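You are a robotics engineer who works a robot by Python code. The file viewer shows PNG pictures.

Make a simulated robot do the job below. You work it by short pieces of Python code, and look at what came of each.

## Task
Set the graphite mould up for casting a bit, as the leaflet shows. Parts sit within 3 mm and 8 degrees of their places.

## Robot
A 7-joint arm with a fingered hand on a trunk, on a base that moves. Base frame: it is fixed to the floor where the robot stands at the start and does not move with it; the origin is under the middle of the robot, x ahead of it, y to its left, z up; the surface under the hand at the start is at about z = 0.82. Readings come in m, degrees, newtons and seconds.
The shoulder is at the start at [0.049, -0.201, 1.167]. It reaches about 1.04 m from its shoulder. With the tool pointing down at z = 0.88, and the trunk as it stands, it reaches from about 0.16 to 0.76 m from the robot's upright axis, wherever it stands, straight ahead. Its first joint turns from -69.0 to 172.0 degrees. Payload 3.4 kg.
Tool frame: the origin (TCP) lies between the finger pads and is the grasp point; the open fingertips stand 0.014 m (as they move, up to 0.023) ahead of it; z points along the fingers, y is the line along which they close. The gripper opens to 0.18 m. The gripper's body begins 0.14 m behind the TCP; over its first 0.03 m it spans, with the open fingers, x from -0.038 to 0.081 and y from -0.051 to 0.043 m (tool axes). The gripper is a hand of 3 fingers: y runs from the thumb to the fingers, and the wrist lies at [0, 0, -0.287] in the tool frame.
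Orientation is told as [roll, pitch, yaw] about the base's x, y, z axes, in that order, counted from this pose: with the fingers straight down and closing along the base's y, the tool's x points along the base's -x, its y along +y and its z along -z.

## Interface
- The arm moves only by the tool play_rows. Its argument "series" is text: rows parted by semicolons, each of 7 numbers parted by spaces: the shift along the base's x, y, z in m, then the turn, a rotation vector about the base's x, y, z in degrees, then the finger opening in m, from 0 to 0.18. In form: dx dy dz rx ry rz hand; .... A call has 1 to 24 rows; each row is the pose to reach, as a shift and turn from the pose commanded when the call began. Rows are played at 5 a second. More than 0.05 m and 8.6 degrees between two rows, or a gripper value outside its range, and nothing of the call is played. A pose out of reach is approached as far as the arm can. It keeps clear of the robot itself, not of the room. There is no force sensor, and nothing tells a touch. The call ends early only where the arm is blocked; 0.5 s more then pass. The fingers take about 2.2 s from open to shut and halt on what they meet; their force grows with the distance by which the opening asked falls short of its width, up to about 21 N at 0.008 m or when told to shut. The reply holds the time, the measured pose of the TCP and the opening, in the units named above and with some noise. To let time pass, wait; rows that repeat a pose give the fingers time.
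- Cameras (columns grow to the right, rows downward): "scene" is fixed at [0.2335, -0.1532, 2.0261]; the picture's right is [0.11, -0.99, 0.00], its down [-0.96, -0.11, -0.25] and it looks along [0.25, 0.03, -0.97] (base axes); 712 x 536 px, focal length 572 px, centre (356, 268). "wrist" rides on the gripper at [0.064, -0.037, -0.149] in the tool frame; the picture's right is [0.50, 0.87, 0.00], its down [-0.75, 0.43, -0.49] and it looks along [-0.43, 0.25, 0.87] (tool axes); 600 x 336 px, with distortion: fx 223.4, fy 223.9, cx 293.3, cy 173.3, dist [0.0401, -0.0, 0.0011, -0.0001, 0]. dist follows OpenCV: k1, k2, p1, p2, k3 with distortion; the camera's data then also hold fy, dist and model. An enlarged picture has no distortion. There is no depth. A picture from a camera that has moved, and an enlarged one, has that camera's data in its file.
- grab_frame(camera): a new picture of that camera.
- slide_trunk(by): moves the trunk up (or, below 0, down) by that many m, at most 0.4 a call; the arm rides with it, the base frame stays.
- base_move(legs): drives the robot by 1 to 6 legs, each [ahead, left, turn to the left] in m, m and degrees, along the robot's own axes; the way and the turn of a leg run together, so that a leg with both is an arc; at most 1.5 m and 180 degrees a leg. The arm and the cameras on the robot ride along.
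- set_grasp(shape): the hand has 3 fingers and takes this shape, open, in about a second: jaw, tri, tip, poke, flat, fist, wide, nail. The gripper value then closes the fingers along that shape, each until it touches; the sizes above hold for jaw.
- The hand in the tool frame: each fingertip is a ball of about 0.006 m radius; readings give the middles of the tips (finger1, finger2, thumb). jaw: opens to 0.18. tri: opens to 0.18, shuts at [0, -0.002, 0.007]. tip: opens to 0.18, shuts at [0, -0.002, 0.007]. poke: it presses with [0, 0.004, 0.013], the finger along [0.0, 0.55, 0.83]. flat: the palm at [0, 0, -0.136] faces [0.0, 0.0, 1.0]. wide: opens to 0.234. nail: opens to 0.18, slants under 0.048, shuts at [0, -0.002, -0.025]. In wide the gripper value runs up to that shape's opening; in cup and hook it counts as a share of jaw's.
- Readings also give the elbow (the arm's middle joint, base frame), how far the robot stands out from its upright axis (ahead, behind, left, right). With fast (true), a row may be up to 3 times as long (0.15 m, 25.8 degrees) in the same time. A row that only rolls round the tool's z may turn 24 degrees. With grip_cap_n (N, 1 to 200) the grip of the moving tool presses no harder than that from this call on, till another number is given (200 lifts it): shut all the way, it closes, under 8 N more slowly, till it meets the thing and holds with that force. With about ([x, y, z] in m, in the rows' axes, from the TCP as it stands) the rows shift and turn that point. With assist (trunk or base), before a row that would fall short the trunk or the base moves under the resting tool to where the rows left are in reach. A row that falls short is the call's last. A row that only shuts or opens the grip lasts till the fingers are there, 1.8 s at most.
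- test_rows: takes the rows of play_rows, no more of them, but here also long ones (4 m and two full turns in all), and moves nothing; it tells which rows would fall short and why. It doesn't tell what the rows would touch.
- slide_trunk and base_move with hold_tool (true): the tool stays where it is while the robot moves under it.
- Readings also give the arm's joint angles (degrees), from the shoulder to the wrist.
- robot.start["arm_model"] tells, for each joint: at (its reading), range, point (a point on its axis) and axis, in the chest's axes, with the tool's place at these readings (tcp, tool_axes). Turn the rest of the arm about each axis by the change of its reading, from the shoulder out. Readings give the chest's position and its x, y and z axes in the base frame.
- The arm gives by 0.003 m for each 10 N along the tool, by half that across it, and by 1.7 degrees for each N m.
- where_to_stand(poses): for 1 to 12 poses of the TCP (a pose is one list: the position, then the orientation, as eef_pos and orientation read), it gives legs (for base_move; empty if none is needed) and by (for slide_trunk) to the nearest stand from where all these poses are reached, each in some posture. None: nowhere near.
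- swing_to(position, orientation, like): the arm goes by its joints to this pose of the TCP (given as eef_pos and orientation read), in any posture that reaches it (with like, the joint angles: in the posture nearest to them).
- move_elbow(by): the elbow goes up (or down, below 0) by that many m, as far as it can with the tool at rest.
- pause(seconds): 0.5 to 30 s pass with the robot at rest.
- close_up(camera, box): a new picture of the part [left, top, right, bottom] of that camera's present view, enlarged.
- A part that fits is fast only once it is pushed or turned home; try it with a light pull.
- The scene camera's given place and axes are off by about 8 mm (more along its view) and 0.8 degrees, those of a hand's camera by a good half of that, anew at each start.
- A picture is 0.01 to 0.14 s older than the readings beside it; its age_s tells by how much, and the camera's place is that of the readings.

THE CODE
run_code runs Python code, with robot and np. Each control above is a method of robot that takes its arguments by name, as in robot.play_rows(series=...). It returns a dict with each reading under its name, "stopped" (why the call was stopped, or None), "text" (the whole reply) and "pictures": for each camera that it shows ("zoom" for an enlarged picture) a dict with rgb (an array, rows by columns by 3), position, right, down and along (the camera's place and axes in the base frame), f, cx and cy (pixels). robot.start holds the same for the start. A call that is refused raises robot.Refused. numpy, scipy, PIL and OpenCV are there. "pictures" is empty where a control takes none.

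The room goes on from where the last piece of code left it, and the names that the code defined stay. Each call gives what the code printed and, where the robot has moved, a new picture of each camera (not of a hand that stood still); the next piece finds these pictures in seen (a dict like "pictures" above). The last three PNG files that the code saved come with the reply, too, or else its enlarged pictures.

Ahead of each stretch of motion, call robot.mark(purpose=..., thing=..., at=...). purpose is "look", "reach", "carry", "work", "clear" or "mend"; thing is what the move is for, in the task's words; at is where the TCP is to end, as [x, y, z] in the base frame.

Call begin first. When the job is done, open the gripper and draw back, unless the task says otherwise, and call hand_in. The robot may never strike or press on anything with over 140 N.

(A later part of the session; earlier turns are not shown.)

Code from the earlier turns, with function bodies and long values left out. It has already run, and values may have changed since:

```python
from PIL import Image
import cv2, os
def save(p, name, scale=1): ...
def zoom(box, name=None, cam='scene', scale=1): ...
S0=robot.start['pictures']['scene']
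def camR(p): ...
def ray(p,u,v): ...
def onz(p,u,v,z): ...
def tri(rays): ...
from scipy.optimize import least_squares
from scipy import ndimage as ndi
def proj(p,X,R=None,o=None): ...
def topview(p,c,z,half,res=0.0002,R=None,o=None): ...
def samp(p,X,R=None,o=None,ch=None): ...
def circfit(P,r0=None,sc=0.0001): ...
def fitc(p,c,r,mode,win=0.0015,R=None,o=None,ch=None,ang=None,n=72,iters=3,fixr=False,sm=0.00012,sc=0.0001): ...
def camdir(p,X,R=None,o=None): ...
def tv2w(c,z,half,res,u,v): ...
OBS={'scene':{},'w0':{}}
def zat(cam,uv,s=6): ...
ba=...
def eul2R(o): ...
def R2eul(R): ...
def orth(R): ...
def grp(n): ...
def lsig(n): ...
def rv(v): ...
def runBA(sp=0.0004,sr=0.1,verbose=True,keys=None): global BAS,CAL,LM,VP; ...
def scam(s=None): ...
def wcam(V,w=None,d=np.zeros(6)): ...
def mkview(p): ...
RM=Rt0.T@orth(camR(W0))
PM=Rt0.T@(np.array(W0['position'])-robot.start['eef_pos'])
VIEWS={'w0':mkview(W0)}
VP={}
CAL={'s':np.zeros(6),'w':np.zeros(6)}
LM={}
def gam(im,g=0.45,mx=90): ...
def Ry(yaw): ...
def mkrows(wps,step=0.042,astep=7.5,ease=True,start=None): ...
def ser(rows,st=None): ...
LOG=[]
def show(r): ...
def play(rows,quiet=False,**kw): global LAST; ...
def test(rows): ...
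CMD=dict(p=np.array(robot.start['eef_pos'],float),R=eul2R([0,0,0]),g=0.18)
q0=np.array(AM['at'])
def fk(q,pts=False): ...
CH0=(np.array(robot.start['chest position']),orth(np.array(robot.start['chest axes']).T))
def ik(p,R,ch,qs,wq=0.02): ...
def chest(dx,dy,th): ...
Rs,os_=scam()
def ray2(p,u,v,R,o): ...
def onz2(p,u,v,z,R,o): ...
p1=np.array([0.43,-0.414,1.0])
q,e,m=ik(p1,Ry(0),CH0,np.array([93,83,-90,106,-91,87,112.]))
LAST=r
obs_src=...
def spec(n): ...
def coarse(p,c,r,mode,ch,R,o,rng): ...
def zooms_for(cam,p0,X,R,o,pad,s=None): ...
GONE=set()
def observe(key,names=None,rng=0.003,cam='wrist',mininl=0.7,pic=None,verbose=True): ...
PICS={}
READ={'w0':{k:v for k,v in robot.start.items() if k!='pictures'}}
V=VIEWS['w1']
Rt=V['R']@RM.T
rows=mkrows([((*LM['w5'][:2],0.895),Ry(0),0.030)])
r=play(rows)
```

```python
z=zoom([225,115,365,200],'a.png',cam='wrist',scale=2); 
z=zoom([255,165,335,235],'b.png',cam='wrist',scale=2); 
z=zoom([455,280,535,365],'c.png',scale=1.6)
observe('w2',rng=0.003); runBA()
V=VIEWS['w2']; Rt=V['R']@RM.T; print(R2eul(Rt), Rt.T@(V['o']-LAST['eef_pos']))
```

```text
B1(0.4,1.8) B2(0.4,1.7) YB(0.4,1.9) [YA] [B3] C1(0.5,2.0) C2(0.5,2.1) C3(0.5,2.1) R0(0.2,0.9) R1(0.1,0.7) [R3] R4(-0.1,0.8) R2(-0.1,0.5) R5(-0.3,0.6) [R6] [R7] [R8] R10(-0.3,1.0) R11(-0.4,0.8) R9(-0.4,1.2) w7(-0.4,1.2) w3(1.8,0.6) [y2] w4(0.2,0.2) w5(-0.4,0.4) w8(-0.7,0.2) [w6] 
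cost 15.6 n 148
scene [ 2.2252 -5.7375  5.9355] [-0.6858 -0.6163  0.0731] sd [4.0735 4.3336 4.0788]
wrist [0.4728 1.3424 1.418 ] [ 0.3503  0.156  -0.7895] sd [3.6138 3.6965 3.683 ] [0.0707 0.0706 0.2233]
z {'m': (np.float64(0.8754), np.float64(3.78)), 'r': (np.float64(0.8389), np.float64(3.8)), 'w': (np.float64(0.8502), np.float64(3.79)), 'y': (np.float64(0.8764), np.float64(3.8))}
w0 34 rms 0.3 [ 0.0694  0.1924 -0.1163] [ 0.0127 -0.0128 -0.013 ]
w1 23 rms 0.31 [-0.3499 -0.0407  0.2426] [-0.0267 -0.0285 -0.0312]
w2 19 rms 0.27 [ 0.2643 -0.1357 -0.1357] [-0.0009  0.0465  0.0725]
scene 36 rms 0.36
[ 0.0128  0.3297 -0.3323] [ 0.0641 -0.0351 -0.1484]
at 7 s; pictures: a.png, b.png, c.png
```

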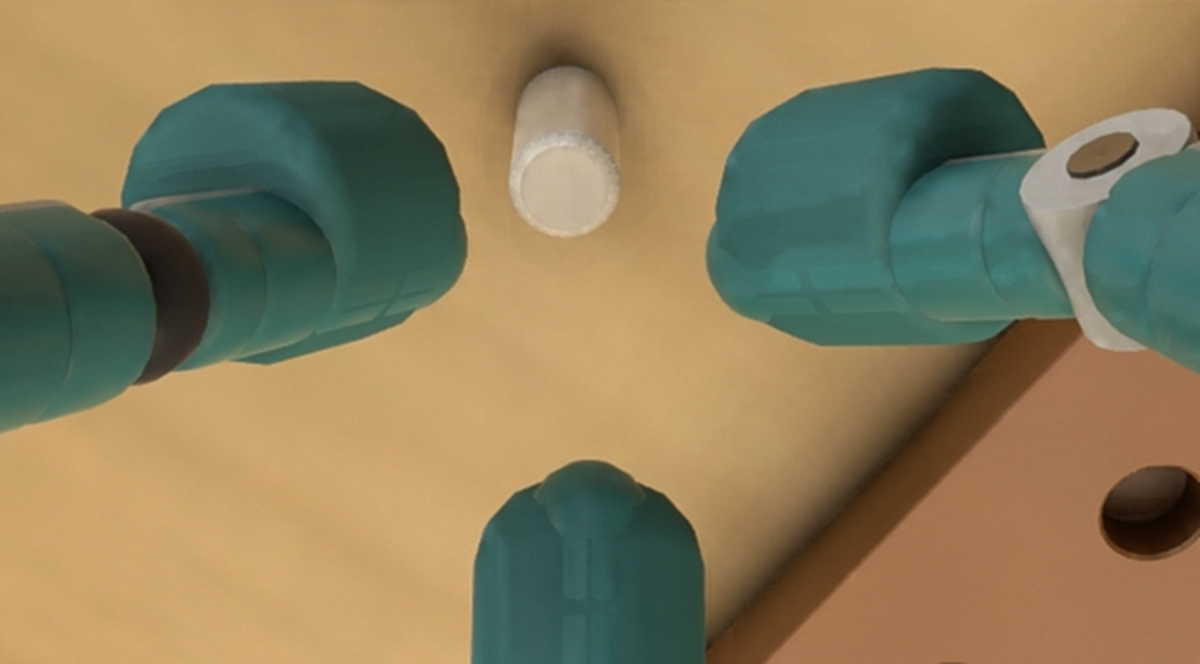

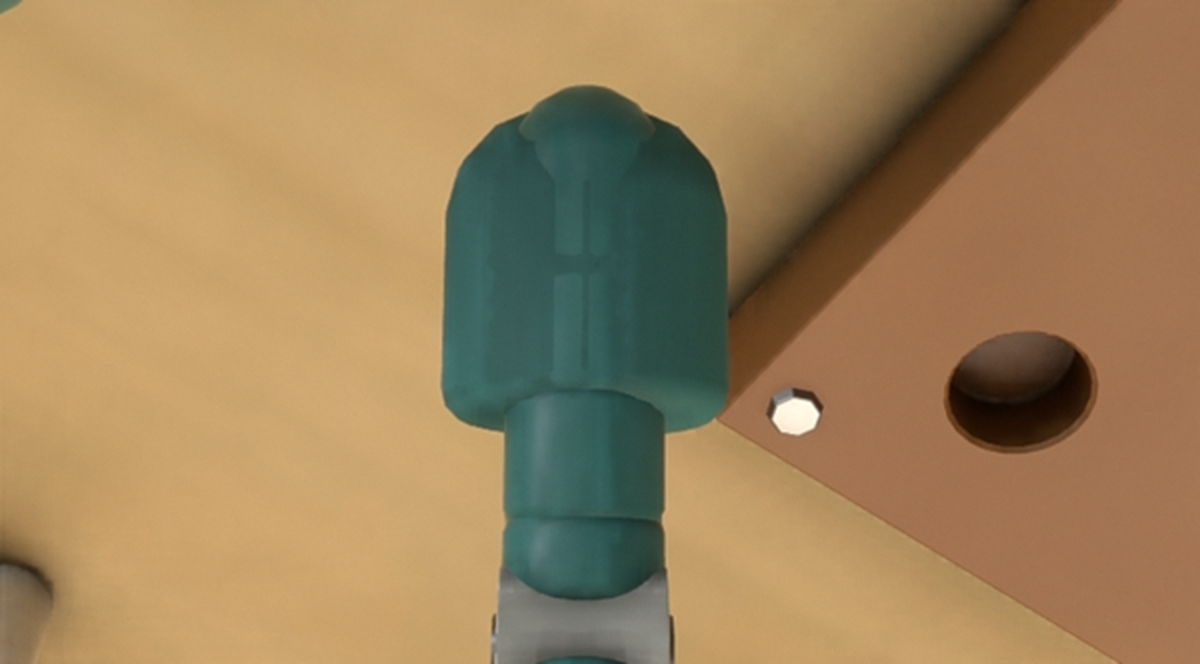

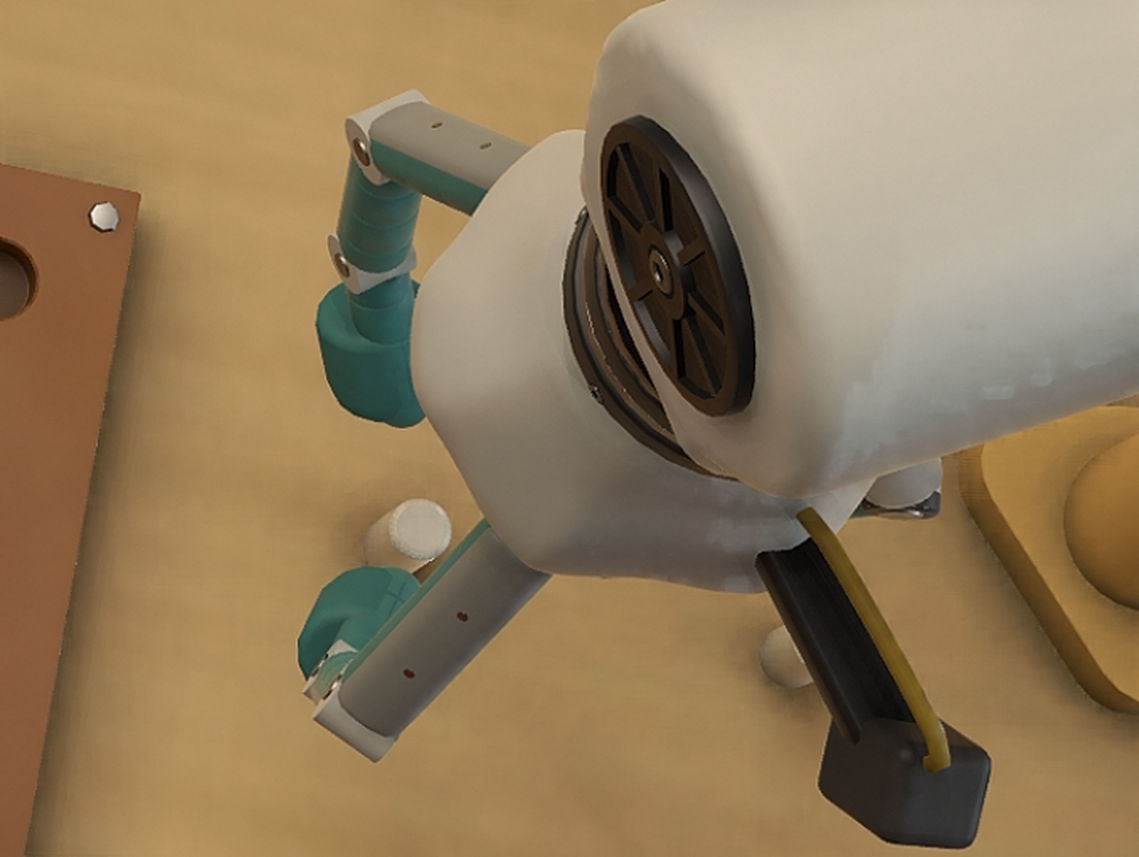

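```python
za=zoom([225,115,365,200],cam='wrist'); zb=zoom([255,165,335,235],cam='wrist')
def tray(p,u,v,w=None):
    w=CAL['w'] if w is None else w
    d=rv(w[3:])@RM@np.array([(u-p['cx'])/p['f'],(v-p['cy'])/p['f'],1]); return PM+w[:3],d/np.linalg.norm(d)
def tproj(p,X,w=None):
    w=CAL['w'] if w is None else w
    return proj(p,X,rv(w[3:])@RM,PM+w[:3])
def finplane(p,u,v,az,lat=0):
    o,d=tray(p,u,v); er=np.array([np.cos(np.radians(az)),np.sin(np.radians(az)),0]); el=np.array([-er[1],er[0],0])
    t=(lat-o@el)/(d@el); X=o+t*d; return round(X@er*1e3,1),round(X[2]*1e3,1)
print('hinge f1',[finplane(za,1102/2,155/2,30,l) for l in (-0.006,-0.007,-0.008)])
print('ridge top f1',finplane(za,890/2,268/2,30),'cross',finplane(za,812/2,290/2,30),'ball',finplane(za,760/2,262/2,30))
print('ridge top th',finplane(za,335/2,285/2,-90),'cross',finplane(za,375/2,290/2,-90),'ball',finplane(za,415/2,252/2,-90))
im=za['rgb'].repeat(2,0).repeat(2,1).copy()
for t in LAST['fingertips']:
    uv=tproj(za,np.array(t))[0]*2; dd=np.linalg.norm(np.array(t)-PM); cv2.circle(im,(int(uv[0]),int(uv[1])),int(0.006/dd*za['f']*2),(255,0,0),1)
save(im,'a.png')
z=zoom([200,100,300,190],'b.png',cam='wrist',scale=2); z=zoom([300,110,400,170],'c.png',cam='wrist',scale=2)
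```

```text
hinge f1 [(np.float64(48.0), np.float64(-23.0)), (np.float64(47.8), np.float64(-25.2)), (np.float64(47.6), np.float64(-27.4))]
ridge top f1 (np.float64(30.2), np.float64(-11.5)) cross (np.float64(23.4), np.float64(-8.5)) ball (np.float64(19.5), np.float64(2.0))
ridge top th (np.float64(23.3), np.float64(-8.9)) cross (np.float64(19.9), np.float64(-6.0)) ball (np.float64(17.1), np.float64(5.8))
at 7 s; pictures: a.png, b.png, c.png
```

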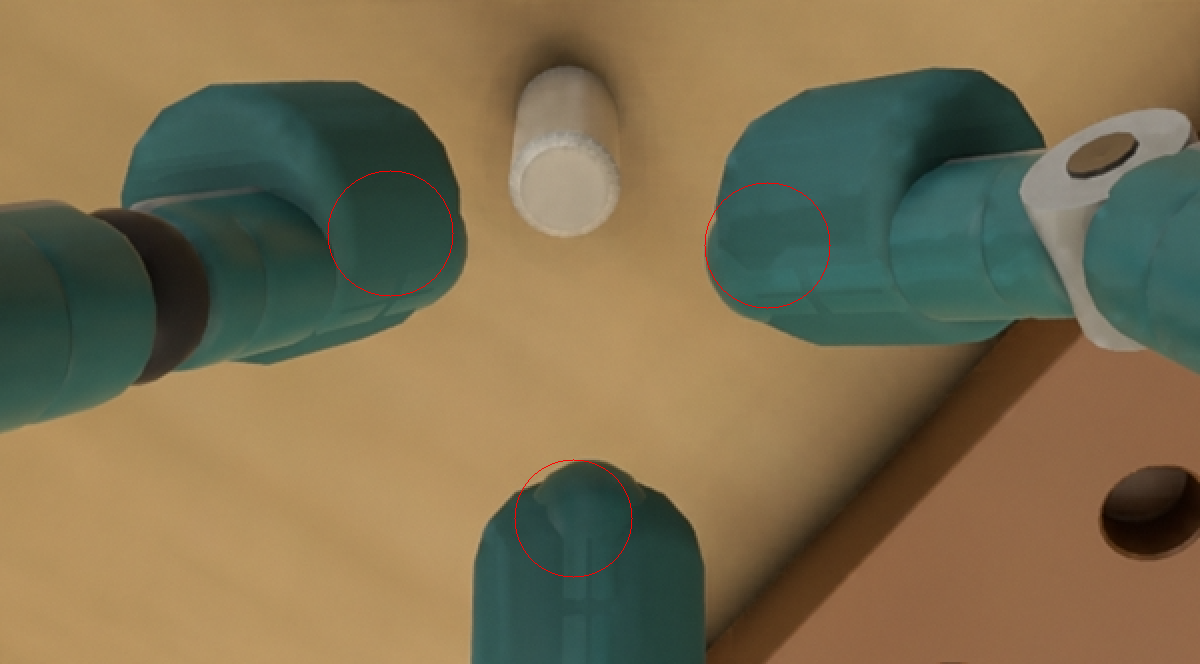

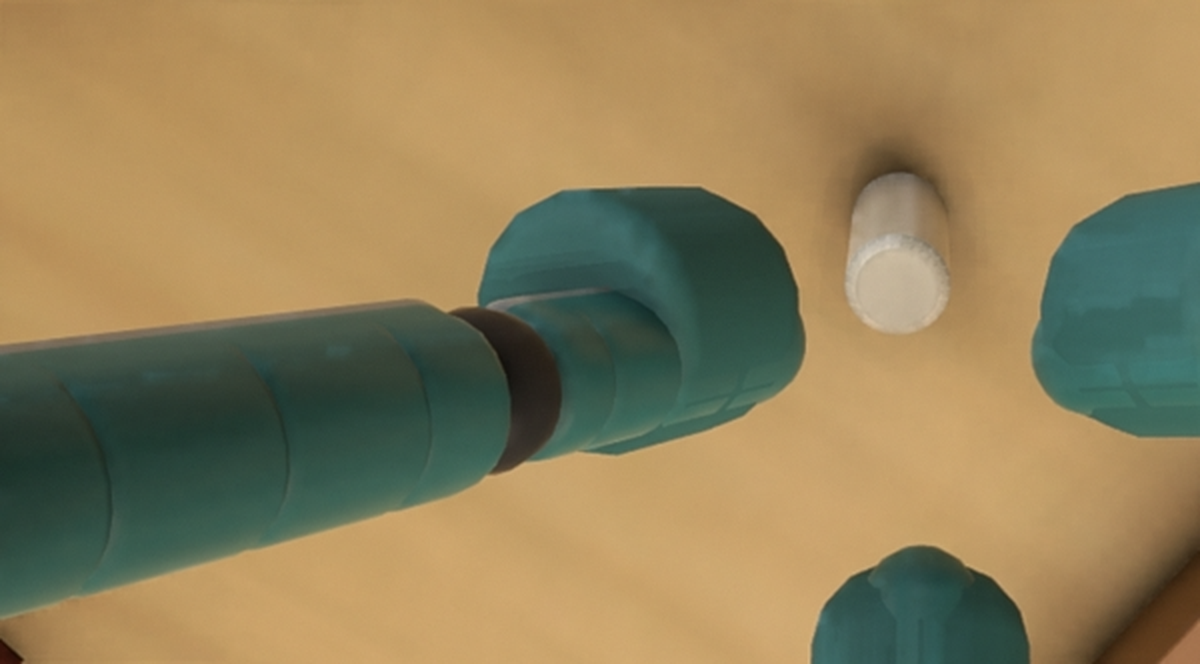

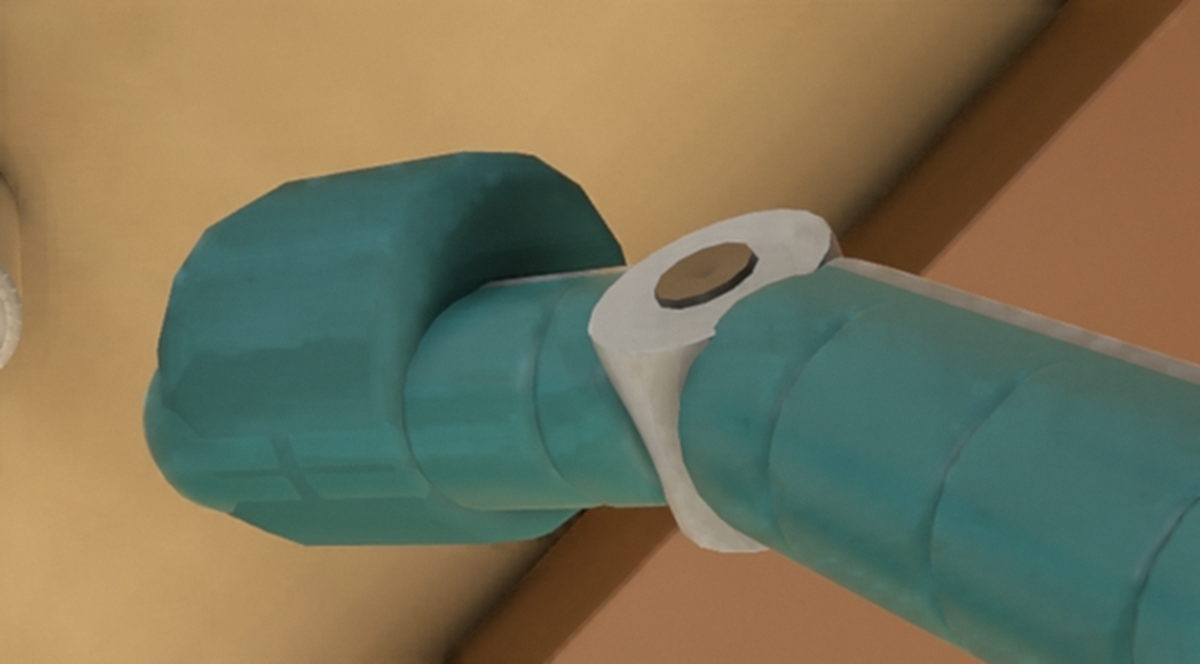

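```python
ball_src=r'''
def teal(img):
    f=img.astype(np.float32)+4; return (f[...,1]-f[...,0])/(f[...,1]+f[...,0])
def edgepts(img,c,r,angs,win,fn=teal):
    G=fn(img); P=[]
    for a in np.radians(angs):
        rs=np.arange(r-win,r+win,0.1); v=ndi.map_coordinates(G,[c[1]+np.sin(a)*rs-.5,c[0]+np.cos(a)*rs-.5],order=1)
        g=ndi.gaussian_filter1d(v,8,order=1,mode='nearest'); k=g.argmin(); P.append([c[0]+np.cos(a)*rs[k],c[1]+np.sin(a)*rs[k]])
    return np.array(P)
'''
exec(ball_src)
Rs,os_=scam(); Rw,ow=wcam(VIEWS['w2'],d=VP['w2'])
Rt=eul2R(LAST['orientation']); tipsw=np.array(LAST['eef_pos'])+np.array(LAST['fingertips'])@Rt.T
zs=zat('scene',proj(S0,tipsw[1],Rs,os_)[0],8)
uv=proj(zs,tipsw,Rs,os_); print(uv, zs['f'])
im=np.array(Image.fromarray(zs['rgb']).resize((712*4,536*4),Image.BICUBIC))
for t in uv: cv2.circle(im,(int(t[0]*4),int(t[1]*4)),int(0.006/1.17*zs['f']*4),(255,0,0),1)
save(im[700:2000,900:2100],'a.png')
zt=zoom([240,112,340,168],cam='wrist'); save(zt,'b.png',2)
zf=zoom([243,160,343,216],cam='wrist'); save(zf,'c.png',2)
```

```text
[[342.1684 401.1895]
 [352.1629 266.1288]
 [465.9264 348.1731]] 4580.3
at 7 s; pictures: a.png, b.png, c.png
```

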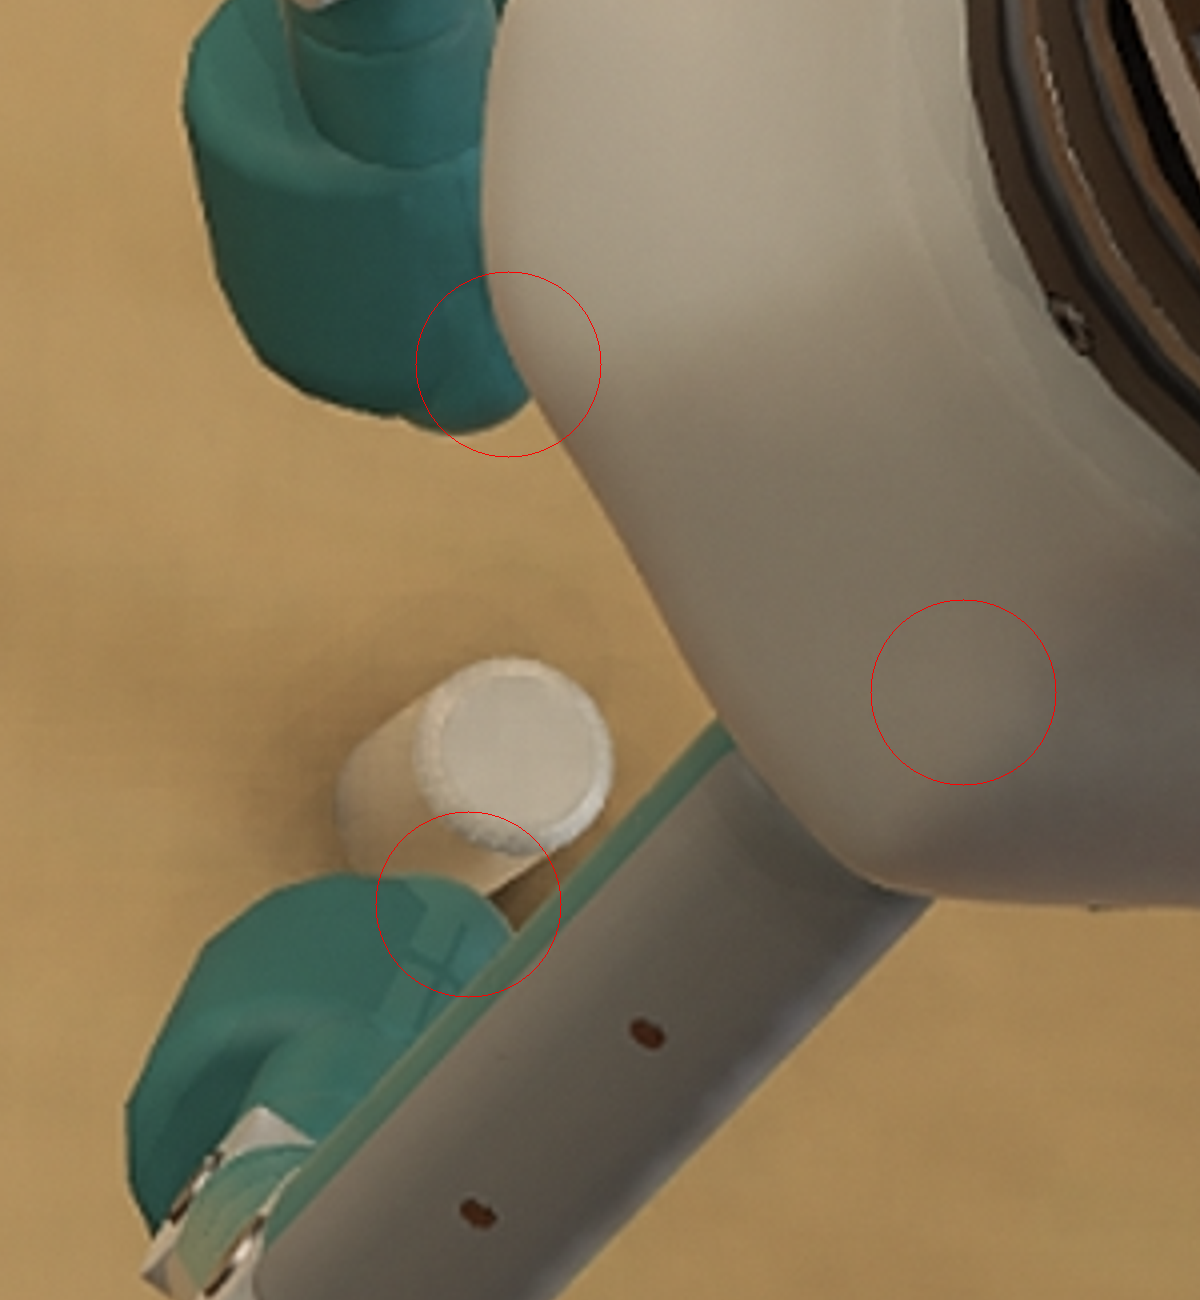

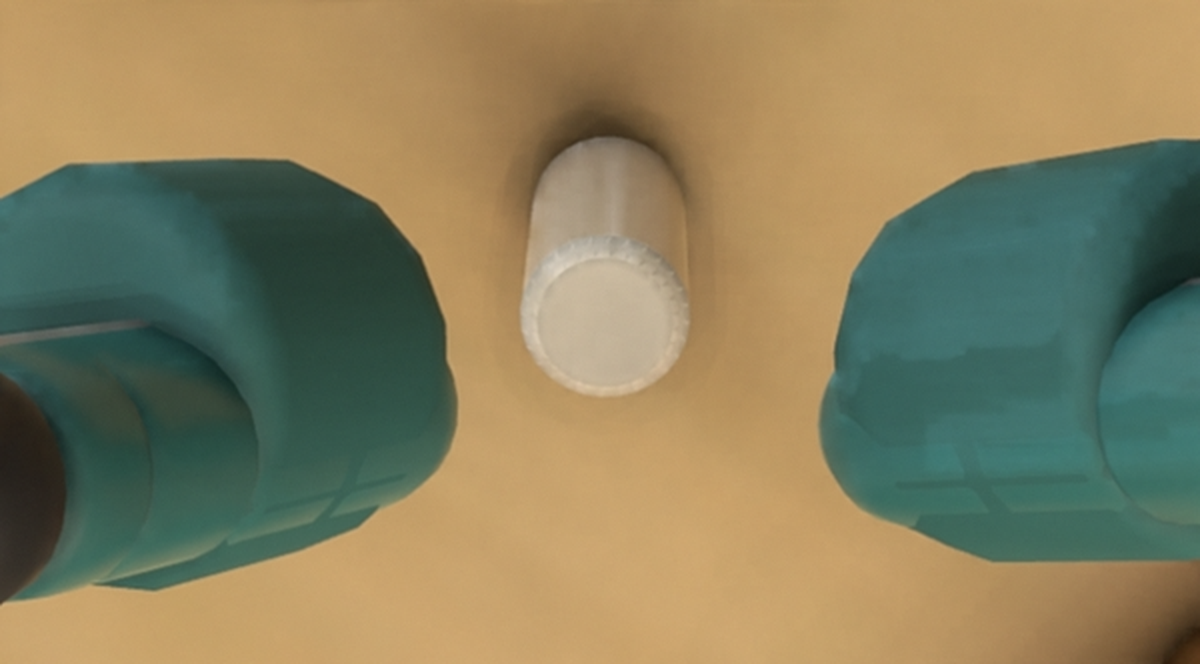

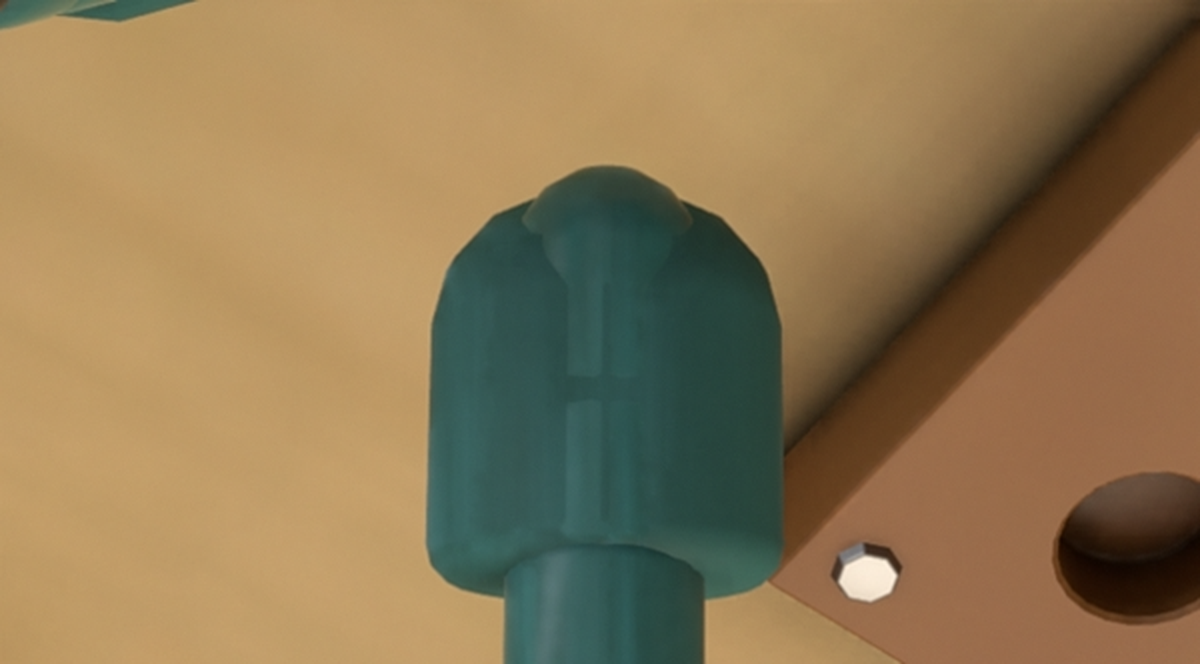

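```python
ball_src+=r'''
def ballfit(p,c,angs,dist,rb=0.006,win=4):
    r=rb/dist*p['f']; c=np.array(c,float)
    for it in range(3):
        P=edgepts(p['rgb'],c,r,angs,win)
        D=np.c_[(P[:,0]-p['cx'])/p['f'],(P[:,1]-p['cy'])/p['f'],np.ones(len(P))]; D/=np.linalg.norm(D,axis=1)[:,None]
        def f(x):
            d=np.r_[x,1]; d/=np.linalg.norm(d); return (np.arccos(np.clip(D@d,-1,1))-rb/dist)*p['f']
        s=least_squares(f,[(c[0]-p['cx'])/p['f'],(c[1]-p['cy'])/p['f']],loss='soft_l1',f_scale=0.4,x_scale=1e-3)
        c=s.x*p['f']+[p['cx'],p['cy']]
    return s.x,c,float(np.sqrt(np.mean(s.fun**2)))
'''
exec(ball_src)
tp=np.array(LAST['fingertips']); dd=np.linalg.norm(tp-PM,axis=1)
for rb in (0.0057,0.006,0.0063):
    b1=ballfit(zt,(458,211),np.arange(112,200,3),dd[0],rb); b3=ballfit(zt,(180,202),np.arange(-15,55,3),dd[2],rb); b2=ballfit(zf,(304,128),np.arange(222,318,3),dd[1],rb)
    s2=ballfit(zs,((900+455)/4,(700+340)/4),np.arange(45,120,3),1.185,rb,3); s1=ballfit(zs,((900+425)/4,(700+968)/4),np.arange(275,330,3),1.18,rb,3)
    print(rb,b1,b2,b3,s1,s2,sep='\n')
    Rt=VIEWS['w2']['R']@RM.T; Rt=rv(VP['w2'][3:])@Rt
    for bw,bs,t in ((b1,s1,tp[0]),(b2,s2,tp[1])):
        dw=Rw@np.r_[bw[0],1]; ds=Rs@np.r_[bs[0],1]
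        X,e=tri([(ow,dw/np.linalg.norm(dw)),(os_,ds/np.linalg.norm(ds))]); print('  X',X,np.array(e)*1e3,'cam in tool',t-Rt.T@(X-ow))
print(tipsw)
```

```text
0.0057
(array([ 0.1035, -0.1122]), array([456.9435, 214.0187]), 0.48748547046061086)
(array([0.0013, 0.0361]), array([303.3412, 126.814 ]), 0.39028871126726333)
(array([-0.104 , -0.1189]), array([181.0085, 205.1378]), 0.27252981591039477)
(array([0.2121, 0.1243]), array([331.6749, 417.3747]), 0.21470810346007096)
(array([0.2137, 0.0899]), array([338.7875, 259.7156]), 0.07989471933628006)
  X [ 0.4235 -0.3986  0.8916] [2.1622 2.1622] cam in tool [ 0.0616 -0.0362 -0.1446]
  X [ 0.4615 -0.3979  0.8869] [0.9565 0.9565] cam in tool [ 0.0652 -0.0374 -0.1493]
0.006
(array([ 0.1053, -0.1131]), array([459.3294, 212.9056]), 0.285960521875337)
(array([0.0013, 0.0379]), array([303.3772, 129.2509]), 0.305367131313139)
(array([-0.1058, -0.1195]), array([178.5141, 204.3519]), 0.16674396512205283)
(array([0.212 , 0.1245]), array([330.9519, 418.4151]), 0.16997312609983103)
(array([0.2137, 0.0896]), array([338.6078, 258.4451]), 0.10632700025644444)
  X [ 0.4232 -0.3984  0.8915] [2.1677 2.1677] cam in tool [ 0.0613 -0.0363 -0.1446]
  X [ 0.4618 -0.3978  0.8871] [0.9873 0.9873] cam in tool [ 0.0654 -0.0375 -0.1491]
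0.0063
(array([ 0.1071, -0.1139]), array([461.8126, 211.7693]), 0.1657431183817276)
(array([0.0014, 0.0398]), array([303.4889, 131.7754]), 0.40729233971659423)
(array([-0.1077, -0.1202]), array([176.0663, 203.4708]), 0.12184761397838259)
(array([0.2118, 0.1248]), array([330.2255, 419.4285]), 0.15150987308828573)
(array([0.2136, 0.0893]), array([338.376 , 257.1648]), 0.18477917791065687)
  X [ 0.4229 -0.3982  0.8915] [2.1652 2.1652] cam in tool [ 0.0611 -0.0365 -0.1446]
  X [ 0.4621 -0.3976  0.8873] [1.0163 1.0163] cam in tool [ 0.0657 -0.0377 -0.1489]
[[ 0.4261 -0.4008  0.8892]
 [ 0.4606 -0.4014  0.8893]
 [ 0.4432 -0.4313  0.8884]]
at 7 s; pictures: none, as the robot has not moved
```

```python
print(LAST['pictures'].keys())
g1=robot.grab_frame(camera='wrist')['pictures']['wrist']; g2=robot.grab_frame(camera='scene')['pictures']['scene']
a=LAST['pictures'].get('wrist',seen['wrist']); b=LAST['pictures'].get('scene',seen['scene'])
print(a['position'],g1['position'],a['age_s'],g1['age_s'],b['age_s'],g2['age_s'])
def up(im,s): return np.array(Image.fromarray(im).resize((im.shape[1]*s,im.shape[0]*s),Image.BICUBIC))
save(np.vstack([np.hstack([up(a['rgb'][115:195,245:345],6),up(g1['rgb'][115:195,245:345],6)]),np.hstack([up(b['rgb'][285:365,440:540],6),up(g2['rgb'][285:365,440:540],6)])]),'a.png')
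for dz in np.arange(0,0.001,0.00025):
    print(test([(CMD['p']+[dz,dz,dz],CMD['R'],0.03)]).split('\n')[1])
observe('scene',[n for n in LM if grp(n) in 'w'],cam='scene',rng=0.002,pic='b.png') if False else None
zz=zat('scene',proj(S0,LM['w5'],Rs,os_)[0]); print(fitc(zz,LM['w5'],0.0063,'in',0.0009,Rs,os_,[0,0,1])['c']-LM['w5'])
```

```text
dict_keys([])
[ 0.3802 -0.4462  1.0434] [ 0.3802 -0.4462  1.0434] 0.035 0.035 0.1 0.1
fingertips at the last pose, as now bent (base frame): [[0.426, -0.402, 0.89], [0.46, -0.402, 0.89], [0.443, -0.432, 0.889]]
fingertips at the last pose, as now bent (base frame): [[0.426, -0.402, 0.89], [0.46, -0.402, 0.89], [0.443, -0.432, 0.889]]
fingertips at the last pose, as now bent (base frame): [[0.427, -0.401, 0.89], [0.461, -0.401, 0.89], [0.444, -0.431, 0.889]]
fingertips at the last pose, as now bent (base frame): [[0.427, -0.401, 0.891], [0.461, -0.401, 0.891], [0.444, -0.431, 0.89]]
[ 0.0001 -0.      0.    ]
at 7 s; pictures: scene, wrist, a.png
```

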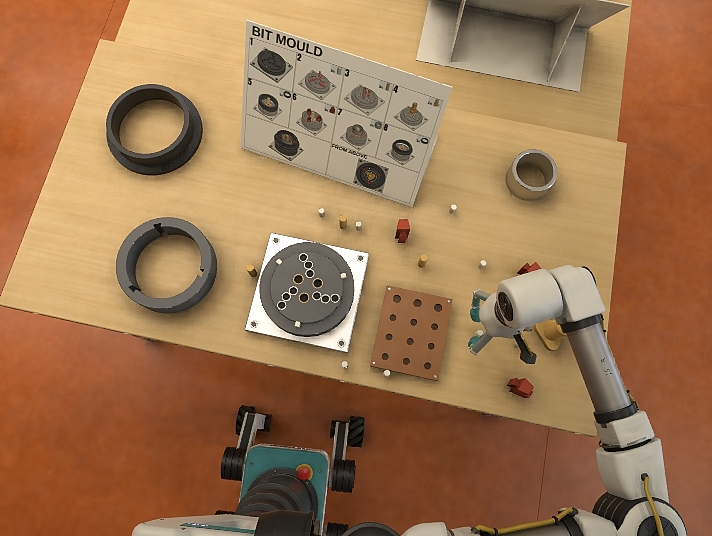

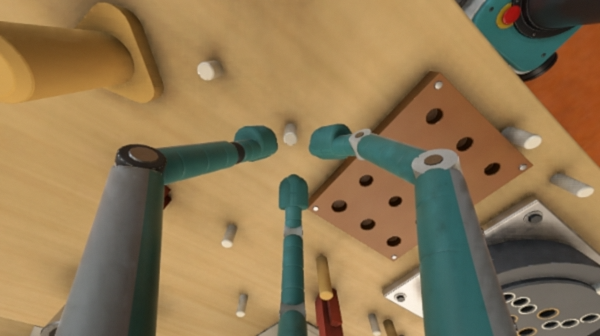

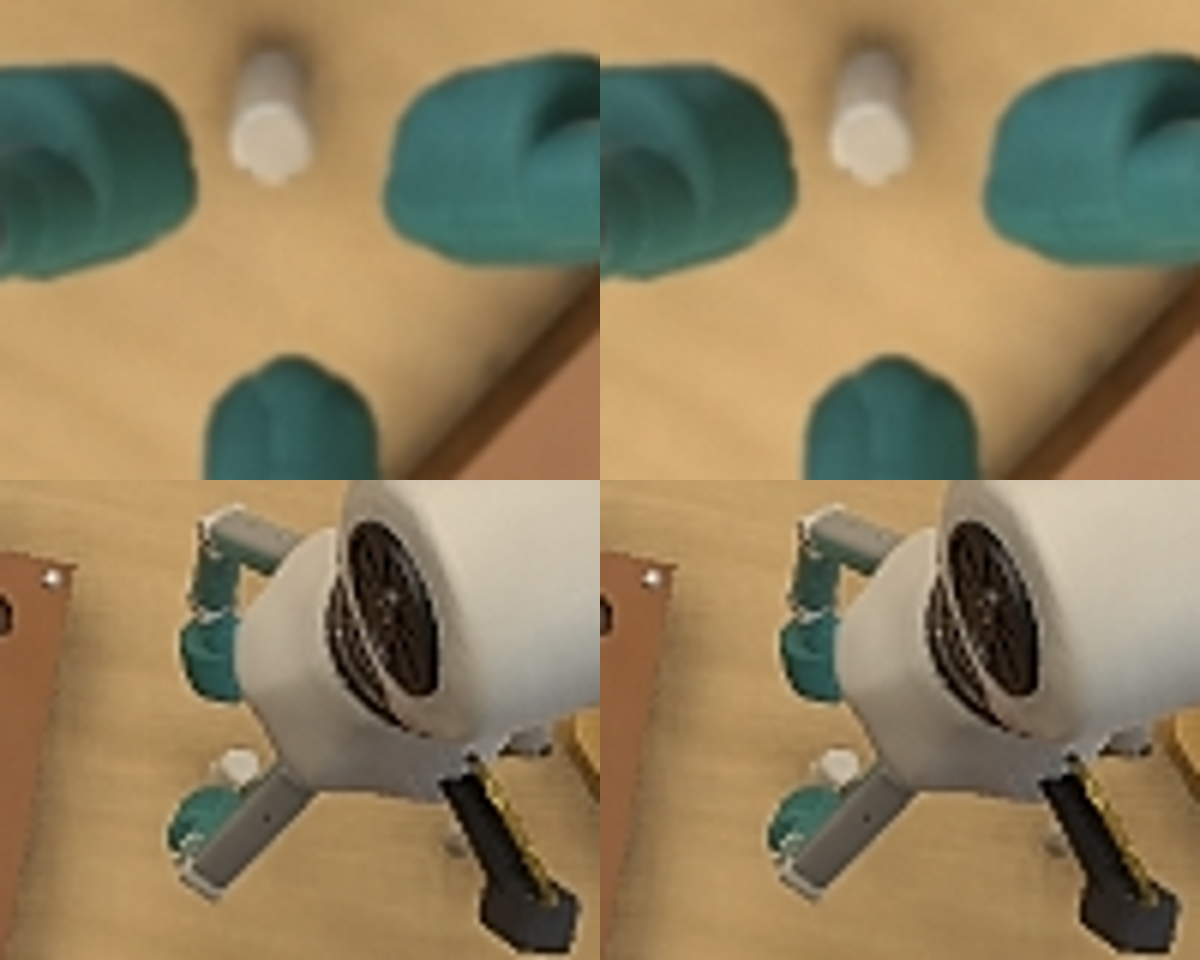

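```python
rb=0.006
b1=ballfit(zt,(458,211),np.arange(112,200,3),dd[0],rb); b3=ballfit(zt,(180,202),np.arange(-15,55,3),dd[2],rb); b2=ballfit(zf,(304,128),np.arange(222,318,3),dd[1],rb)
s2=ballfit(zs,((900+455)/4,(700+340)/4),np.arange(45,120,3),1.185,rb,3); s1=ballfit(zs,((900+425)/4,(700+968)/4),np.arange(275,330,3),1.18,rb,3)
ER=np.array([[.866,.5,0],[-.866,.5,0],[0,-1,0]])
Rt=rv(VP['w2'][3:])@VIEWS['w2']['R']@RM.T; Rc=rv(CAL['w'][3:])@RM
def f(x):
    c=x[:3]; out=[]
    for i,b in enumerate((b1,b2,b3)):
        v=(tp[i]+ER[i]*x[3]-c)@Rc; out+=list((v[:2]/v[2]-b[0])*v[2]*1e3)
    for i,b in enumerate((s1,s2)):
        X=ow+Rt@(tp[i]+ER[i]*x[4]-c); v=(X-os_)@Rs; out+=list((v[:2]/v[2]-b[0])*v[2]*1e3)
    return np.array(out)
s=least_squares(f,np.r_[PM,0,0.003],x_scale=1e-3); print(s.x*1e3,s.fun, np.sqrt(np.diag(np.linalg.inv(s.jac.T@s.jac)))*0.2*1e3)
print('PM+w',(PM+CAL['w'][:3])*1e3)
print('TCP in map frame',ow-Rt@s.x[:3],'eef',LAST['eef_pos'],'cmd',CMD['p'])
```

```text
[  62.0918  -35.9535 -142.7371   -0.7587    3.5994] [ 0.289  -0.078  -0.4896  0.0405  0.4558 -0.1381 -0.3854 -0.1168  0.5543 -0.1429] [0.1504 0.1002 0.3866 0.1288 0.1594]
PM+w [  62.9852  -35.2576 -145.2647]
TCP in map frame [ 0.4415 -0.4094  0.8988] eef [0.4436, -0.4114, 0.8946] cmd [ 0.4433 -0.4117  0.895 ]
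at 7 s; pictures: none, as the robot has not moved
```

```python
MT=s.x[:3].copy()
ba=ba.replace("x[6:9]/0.004","(x[6:9]-(MT-PM))/0.0005"); exec(ba); runBA()
def tcpmap(key):
    R,o=wcam(VIEWS[key],d=VP.get(key,np.zeros(6))); Rt=R@(rv(CAL['w'][3:])@RM).T; return o-Rt@(PM+CAL['w'][:3]),Rt
for k in VIEWS: print(k,tcpmap(k)[0],R2eul(tcpmap(k)[1]),READ[k]['eef_pos'])
print(LM['w5'])
off=CMD['p']-tcpmap('w2')[0]; print(off)
tg=LM['w5']+[0,0,-0.004+0.0057]+off
rows=mkrows([(tg+[0,0,0.02],Ry(0),0.022,0.014),(tg,Ry(0),0.022,0.008)]); print(len(rows))
r=play(rows); print(r['fingertips'])
observe('w3',rng=0.002); runBA(); print(tcpmap('w3')[0],LM['w5'])
zt=zoom([240,125,340,181],'a.png',cam='wrist',scale=2)
```

```text
cost 15.4 n 148
scene [ 3.0898 -6.365   3.5222] [-0.686  -0.6159  0.0724] sd [2.3842 2.8698 2.1869]
wrist [-0.4099  0.6696  3.9588] [ 0.3499  0.156  -0.7889] sd [0.4992 0.4994 0.4992] [0.0706 0.0705 0.2231]
z {'m': (np.float64(0.8729), np.float64(0.85)), 'r': (np.float64(0.8363), np.float64(0.88)), 'w': (np.float64(0.8476), np.float64(0.87)), 'y': (np.float64(0.8738), np.float64(0.91))}
w0 34 rms 0.3 [ 0.0531  0.1872 -0.1011] [ 0.0131 -0.0127 -0.0128]
w1 23 rms 0.31 [-0.3446 -0.0366  0.2434] [-0.0269 -0.0285 -0.0313]
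w2 19 rms 0.27 [ 0.2749 -0.1334 -0.1461] [-0.0014  0.0464  0.0723]
scene 36 rms 0.36
w0 [ 0.3021 -0.4237  1.1556] [ 0.0131  0.1873 -0.0128] [0.302, -0.4239, 1.1557]
w1 [ 0.4283 -0.4134  1.0005] [-0.0417  0.2911 -0.2496] [0.4305, -0.414, 0.9995]
w2 [ 0.4424 -0.4101  0.8962] [ 0.0111  0.3761 -0.2601] [0.4436, -0.4114, 0.8946]
[ 0.4435 -0.4122  0.8476]
[ 0.001  -0.0016 -0.0012]
6
t 8.7 pos [0.444, -0.4126, 0.8483] err [-0.4  1.2  0.2] ori [0.1, 0.2, -0.3] w 0.0207 stopped None
[[0.0146, 0.0091, 0.0077], [-0.0153, 0.0092, 0.0076], [-0.0004, -0.0179, 0.0072]]
[R0] R1(1.0,-1.0) [R3] [R4] R5(1.1,-0.9) R2(0.6,-1.5) R7(0.8,-1.6) R6(1.0,-1.8) [R8] R11(1.1,-1.4) R10(1.1,-1.6) R9(0.9,-1.6) w4(0.1,-1.0) w5(0.8,-1.0) w8(0.7,-0.7) 
cost 23.6 n 170
scene [ 3.449  -6.1368  4.7352] [-0.6777 -0.631  -0.0397] sd [2.3603 2.8021 2.0139]
wrist [-0.4088  0.669   3.9655] [ 0.3552  0.1575 -0.6776] sd [0.4992 0.4994 0.4992] [0.0647 0.0644 0.2159]
z {'m': (np.float64(0.8723), np.float64(0.74)), 'r': (np.float64(0.8358), np.float64(0.75)), 'w': (np.float64(0.847), np.float64(0.75)), 'y': (np.float64(0.8732), np.float64(0.8))}
w0 34 rms 0.3 [ 0.0953  0.174  -0.0194] [ 0.0174 -0.0259 -0.0167]
w1 23 rms 0.31 [-0.0916 -0.2693  0.1726] [-0.0325 -0.045  -0.0395]
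w2 19 rms 0.28 [ 0.6023 -0.42   -0.3762] [-0.003   0.0417  0.0668]
w3 11 rms 0.63 [-0.6219  0.5628  0.1935] [0.0029 0.0335 0.0139]
scene 36 rms 0.39
[ 0.4422 -0.4131  0.8493] [ 0.444  -0.4125  0.847 ]
at 9 s; pictures: scene, wrist, a.png
```

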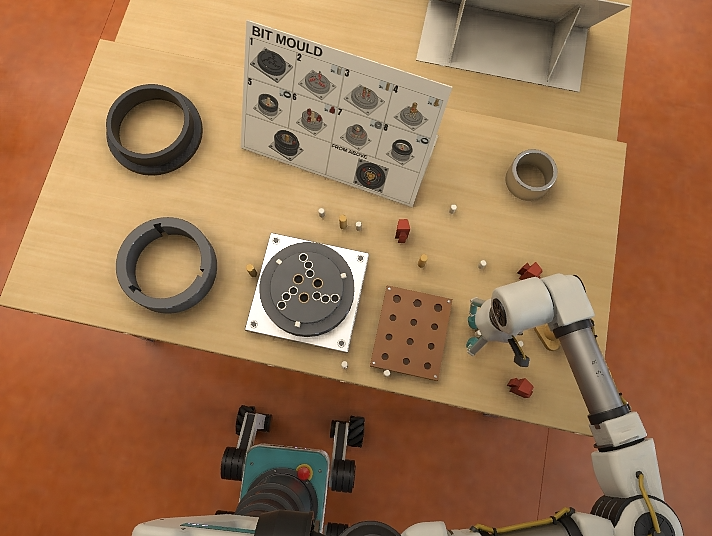

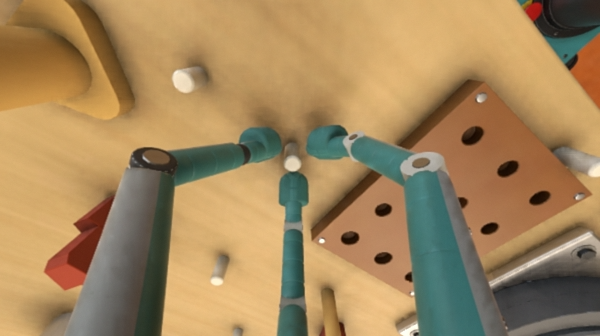

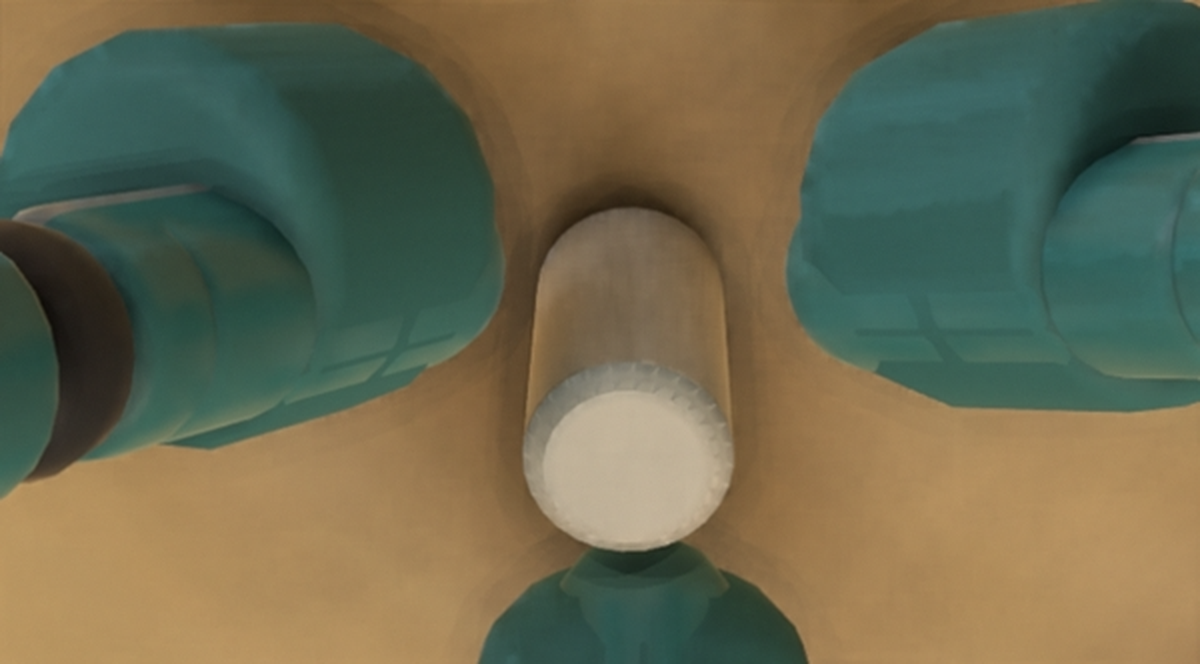

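```python
runBA(sp=0.0008,sr=0.1)
for k in VIEWS: print(k,tcpmap(k)[0],R2eul(tcpmap(k)[1]),READ[k]['eef_pos'])
print([l[0]['p'] for l in LOG])
zt=zoom([243,132,343,188],cam='wrist')
tp3=np.array(LAST['fingertips']); uv=tproj(zt,tp3); print(uv); dd3=np.linalg.norm(tp3-MT,axis=1)
c1=ballfit(zt,uv[0],np.arange(112,200,3),dd3[0],rb,8); c3=ballfit(zt,uv[2],np.arange(-15,55,3),dd3[2],rb,8); c2=ballfit(zt,uv[1],np.r_[215:235:2,305:325:2],dd3[1],rb,8)
print(c1,c2,c3)
Rc=rv(CAL['w'][3:])@RM
def balls_at(bs,z=0.007):
    out=[]
    for b in bs:
        d=Rc@np.r_[b[0],1]; out.append(MT+d*(z-MT[2])/d[2])
    out=np.array(out); c,r,e=circfit(out[:,:2]); return out*1e3,c*1e3,r*1e3
print(balls_at((c1,c2,c3)),balls_at((b1,b2,b3)),balls_at((b1,b2,b3),0.0057),sep='\n')
p,Rt=tcpmap('w3'); print('pin top in tool',Rt.T@(LM['w5']-p)*1e3)
im=up(zt['rgb'],2).copy()
for b,d in zip((c1,c2,c3),dd3): cv2.circle(im,(int(b[1][0]*2),int(b[1][1]*2)),int(rb/d*zt['f']*2),(255,0,0),1)
save(im,'a.png')
```

```text
cost 19.9 n 170
scene [ 4.2267 -5.9182  4.304 ] [-0.6822 -0.6305 -0.1904] sd [2.6279 3.0201 2.9929]
wrist [-0.4051  0.6684  3.9626] [ 0.3585  0.1613 -0.5269] sd [0.4992 0.4994 0.4993] [0.0649 0.0654 0.3084]
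z {'m': (np.float64(0.8724), np.float64(1.03)), 'r': (np.float64(0.8358), np.float64(1.09)), 'w': (np.float64(0.8471), np.float64(1.07)), 'y': (np.float64(0.8733), np.float64(1.07))}
w0 34 rms 0.3 [ 0.1254  0.4477 -0.088 ] [ 0.02   -0.0244 -0.0157]
w1 23 rms 0.31 [-0.1054 -0.3439  0.1691] [-0.0301 -0.0442 -0.0382]
w2 19 rms 0.27 [ 0.607  -0.529  -0.3846] [0.0055 0.0429 0.0709]
w3 11 rms 0.62 [-0.6781  0.4837  0.2571] [-0.0107  0.03    0.0034]
scene 36 rms 0.39
w0 [ 0.3021 -0.4235  1.1556] [ 0.02    0.1756 -0.0156] [0.302, -0.4239, 1.1557]
w1 [ 0.4285 -0.4137  1.0004] [-0.0448  0.2754 -0.2565] [0.4305, -0.414, 0.9995]
w2 [ 0.4427 -0.4105  0.896 ] [ 0.0181  0.3726 -0.2614] [0.4436, -0.4114, 0.8946]
w3 [ 0.4421 -0.4132  0.8493] [ 0.0019  0.4398 -0.2456] [0.444, -0.4126, 0.8483]
[array([ 0.4433, -0.4117,  0.895 ]), array([ 0.4444, -0.4138,  0.8481])]
[[427.3688  97.1173]
 [303.4229 278.5031]
 [174.1849  91.8949]]
(array([ 0.0927, -0.1134]), array([424.7783,  93.9729]), 0.2405502478728424) (array([0.0018, 0.0195]), array([303.9591, 270.5121]), 0.6328033932179755) (array([-0.0875, -0.115 ]), array([185.3586,  91.8853]), 0.19035516179730244)
(array([[ 14.9848,   8.3768,   7.    ],
       [-13.933 ,   8.4437,   7.    ],
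       [  0.356 , -16.7763,   7.    ]]), array([ 0.5064, -0.0332]), np.float64(16.74377753739747))
(array([[ 15.9671,  10.1474,   7.    ],
       [-17.1949,  10.2868,   7.    ],
       [ -0.4607, -19.684 ,   7.    ]]), array([-0.6574, -0.1367]), np.float64(19.548310879735144))
(array([[ 16.3675,   9.7472,   5.7   ],
       [-16.5066,   9.8853,   5.7   ],
       [  0.0824, -19.8252,   5.7   ]]), array([-0.1127, -0.4476]), np.float64(19.378594755929388))
pin top in tool [-1.8927  0.3192  2.1994]
at 9 s; pictures: a.png
```

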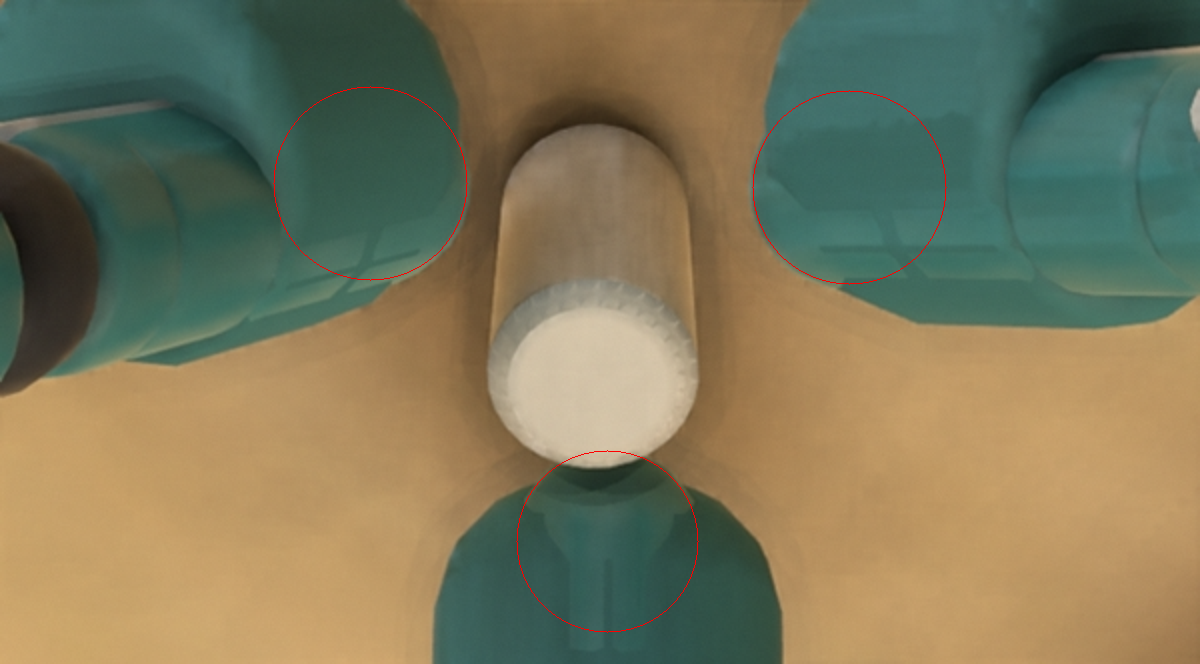

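```python
def pintop(z,guess,rr=0.00635,white=True):
    """top rim of a pin near the fingertips, in the tool frame, at the guess's tool z"""
    Rc=rv(CAL['w'][3:])@RM; o=PM+CAL['w'][:3]
    c=coarse(z,np.array(guess,float),rr,'in',[0,0,1] if white else [1,0,-1],Rc,o,0.003)
    return fitc(z,c,rr,'in',0.0009,Rc,o,[0,0,1] if white else [1,0,-1],sc=0.00015)
f=pintop(zt,(-0.002,0,0.0022)); print(f['c']*1e3,f['r'],f['inl'])
tg=CMD['p']+[0.0022,0.0002,0]
r=play([(tg,Ry(0),0.018),(tg,Ry(0),0.018)]); print(r['fingertips'])
zt=zoom([243,132,343,188],'a.png',cam='wrist',scale=2)
f=pintop(zt,(0,0,0.0022)); print(f['c']*1e3,f['r'],f['inl'])
tp3=np.array(LAST['fingertips']); uv=tproj(zt,tp3); dd3=np.linalg.norm(tp3-MT,axis=1)
c1=ballfit(zt,uv[0],np.arange(112,200,3),dd3[0],rb,8); c3=ballfit(zt,uv[2],np.arange(-15,55,3),dd3[2],rb,8); c2=ballfit(zt,uv[1],np.r_[215:235:2,305:325:2],dd3[1],rb,8)
print(c1,c2,c3); print(balls_at((c1,c2,c3)))
observe('w4',rng=0.002); runBA(sp=0.0008,verbose=False); print(tcpmap('w4')[0]-tcpmap('w3')[0], VIEWS['w4']['o']-VIEWS['w3']['o'])
```

```text
[-1.8321  0.2666  2.2   ] 0.006449969230727018 0.9305555555555556
t 9.6 pos [0.4464, -0.4127, 0.8468] err [-0.2  0.9 -1.3] ori [0.1, 0.2, -0.3] w 0.0179 stopped None
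[[0.0132, 0.0078, 0.0067], [-0.0128, 0.008, 0.0072], [-0.0003, -0.0164, 0.0086]]
[-0.2395 -0.3274  2.2   ] 0.006455908708637234 0.9722222222222222
(array([ 0.0828, -0.1076]), array([411.5583, 101.7559]), 0.3357181347699694) (array([0.0013, 0.012 ]), array([303.3805, 260.5257]), 0.7046915148085564) (array([-0.0791, -0.112 ]), array([196.5745,  95.846 ]), 0.2327551449072908)
(array([[ 13.305 ,   7.5527,   7.    ],
       [-12.6741,   7.6103,   7.    ],
       [  0.5953, -15.3568,   7.    ]]), array([ 0.2982, -0.2117]), np.float64(15.148039059194405))
[R0] R1(-0.3,-1.6) [R3] [R4] R5(-0.2,-1.5) R2(-0.3,-1.4) R7(-0.2,-2.1) R6(-0.3,-2.1) [R8] R11(-0.1,-1.8) R10(-0.1,-2.0) R9(-0.2,-2.0) w4(-1.7,-1.5) w5(-0.2,-2.1) w8(-0.4,-0.9) 
[ 0.002   0.0001 -0.0003] [ 0.0014 -0.001  -0.0008]
at 10 s; pictures: scene, wrist, a.png
```

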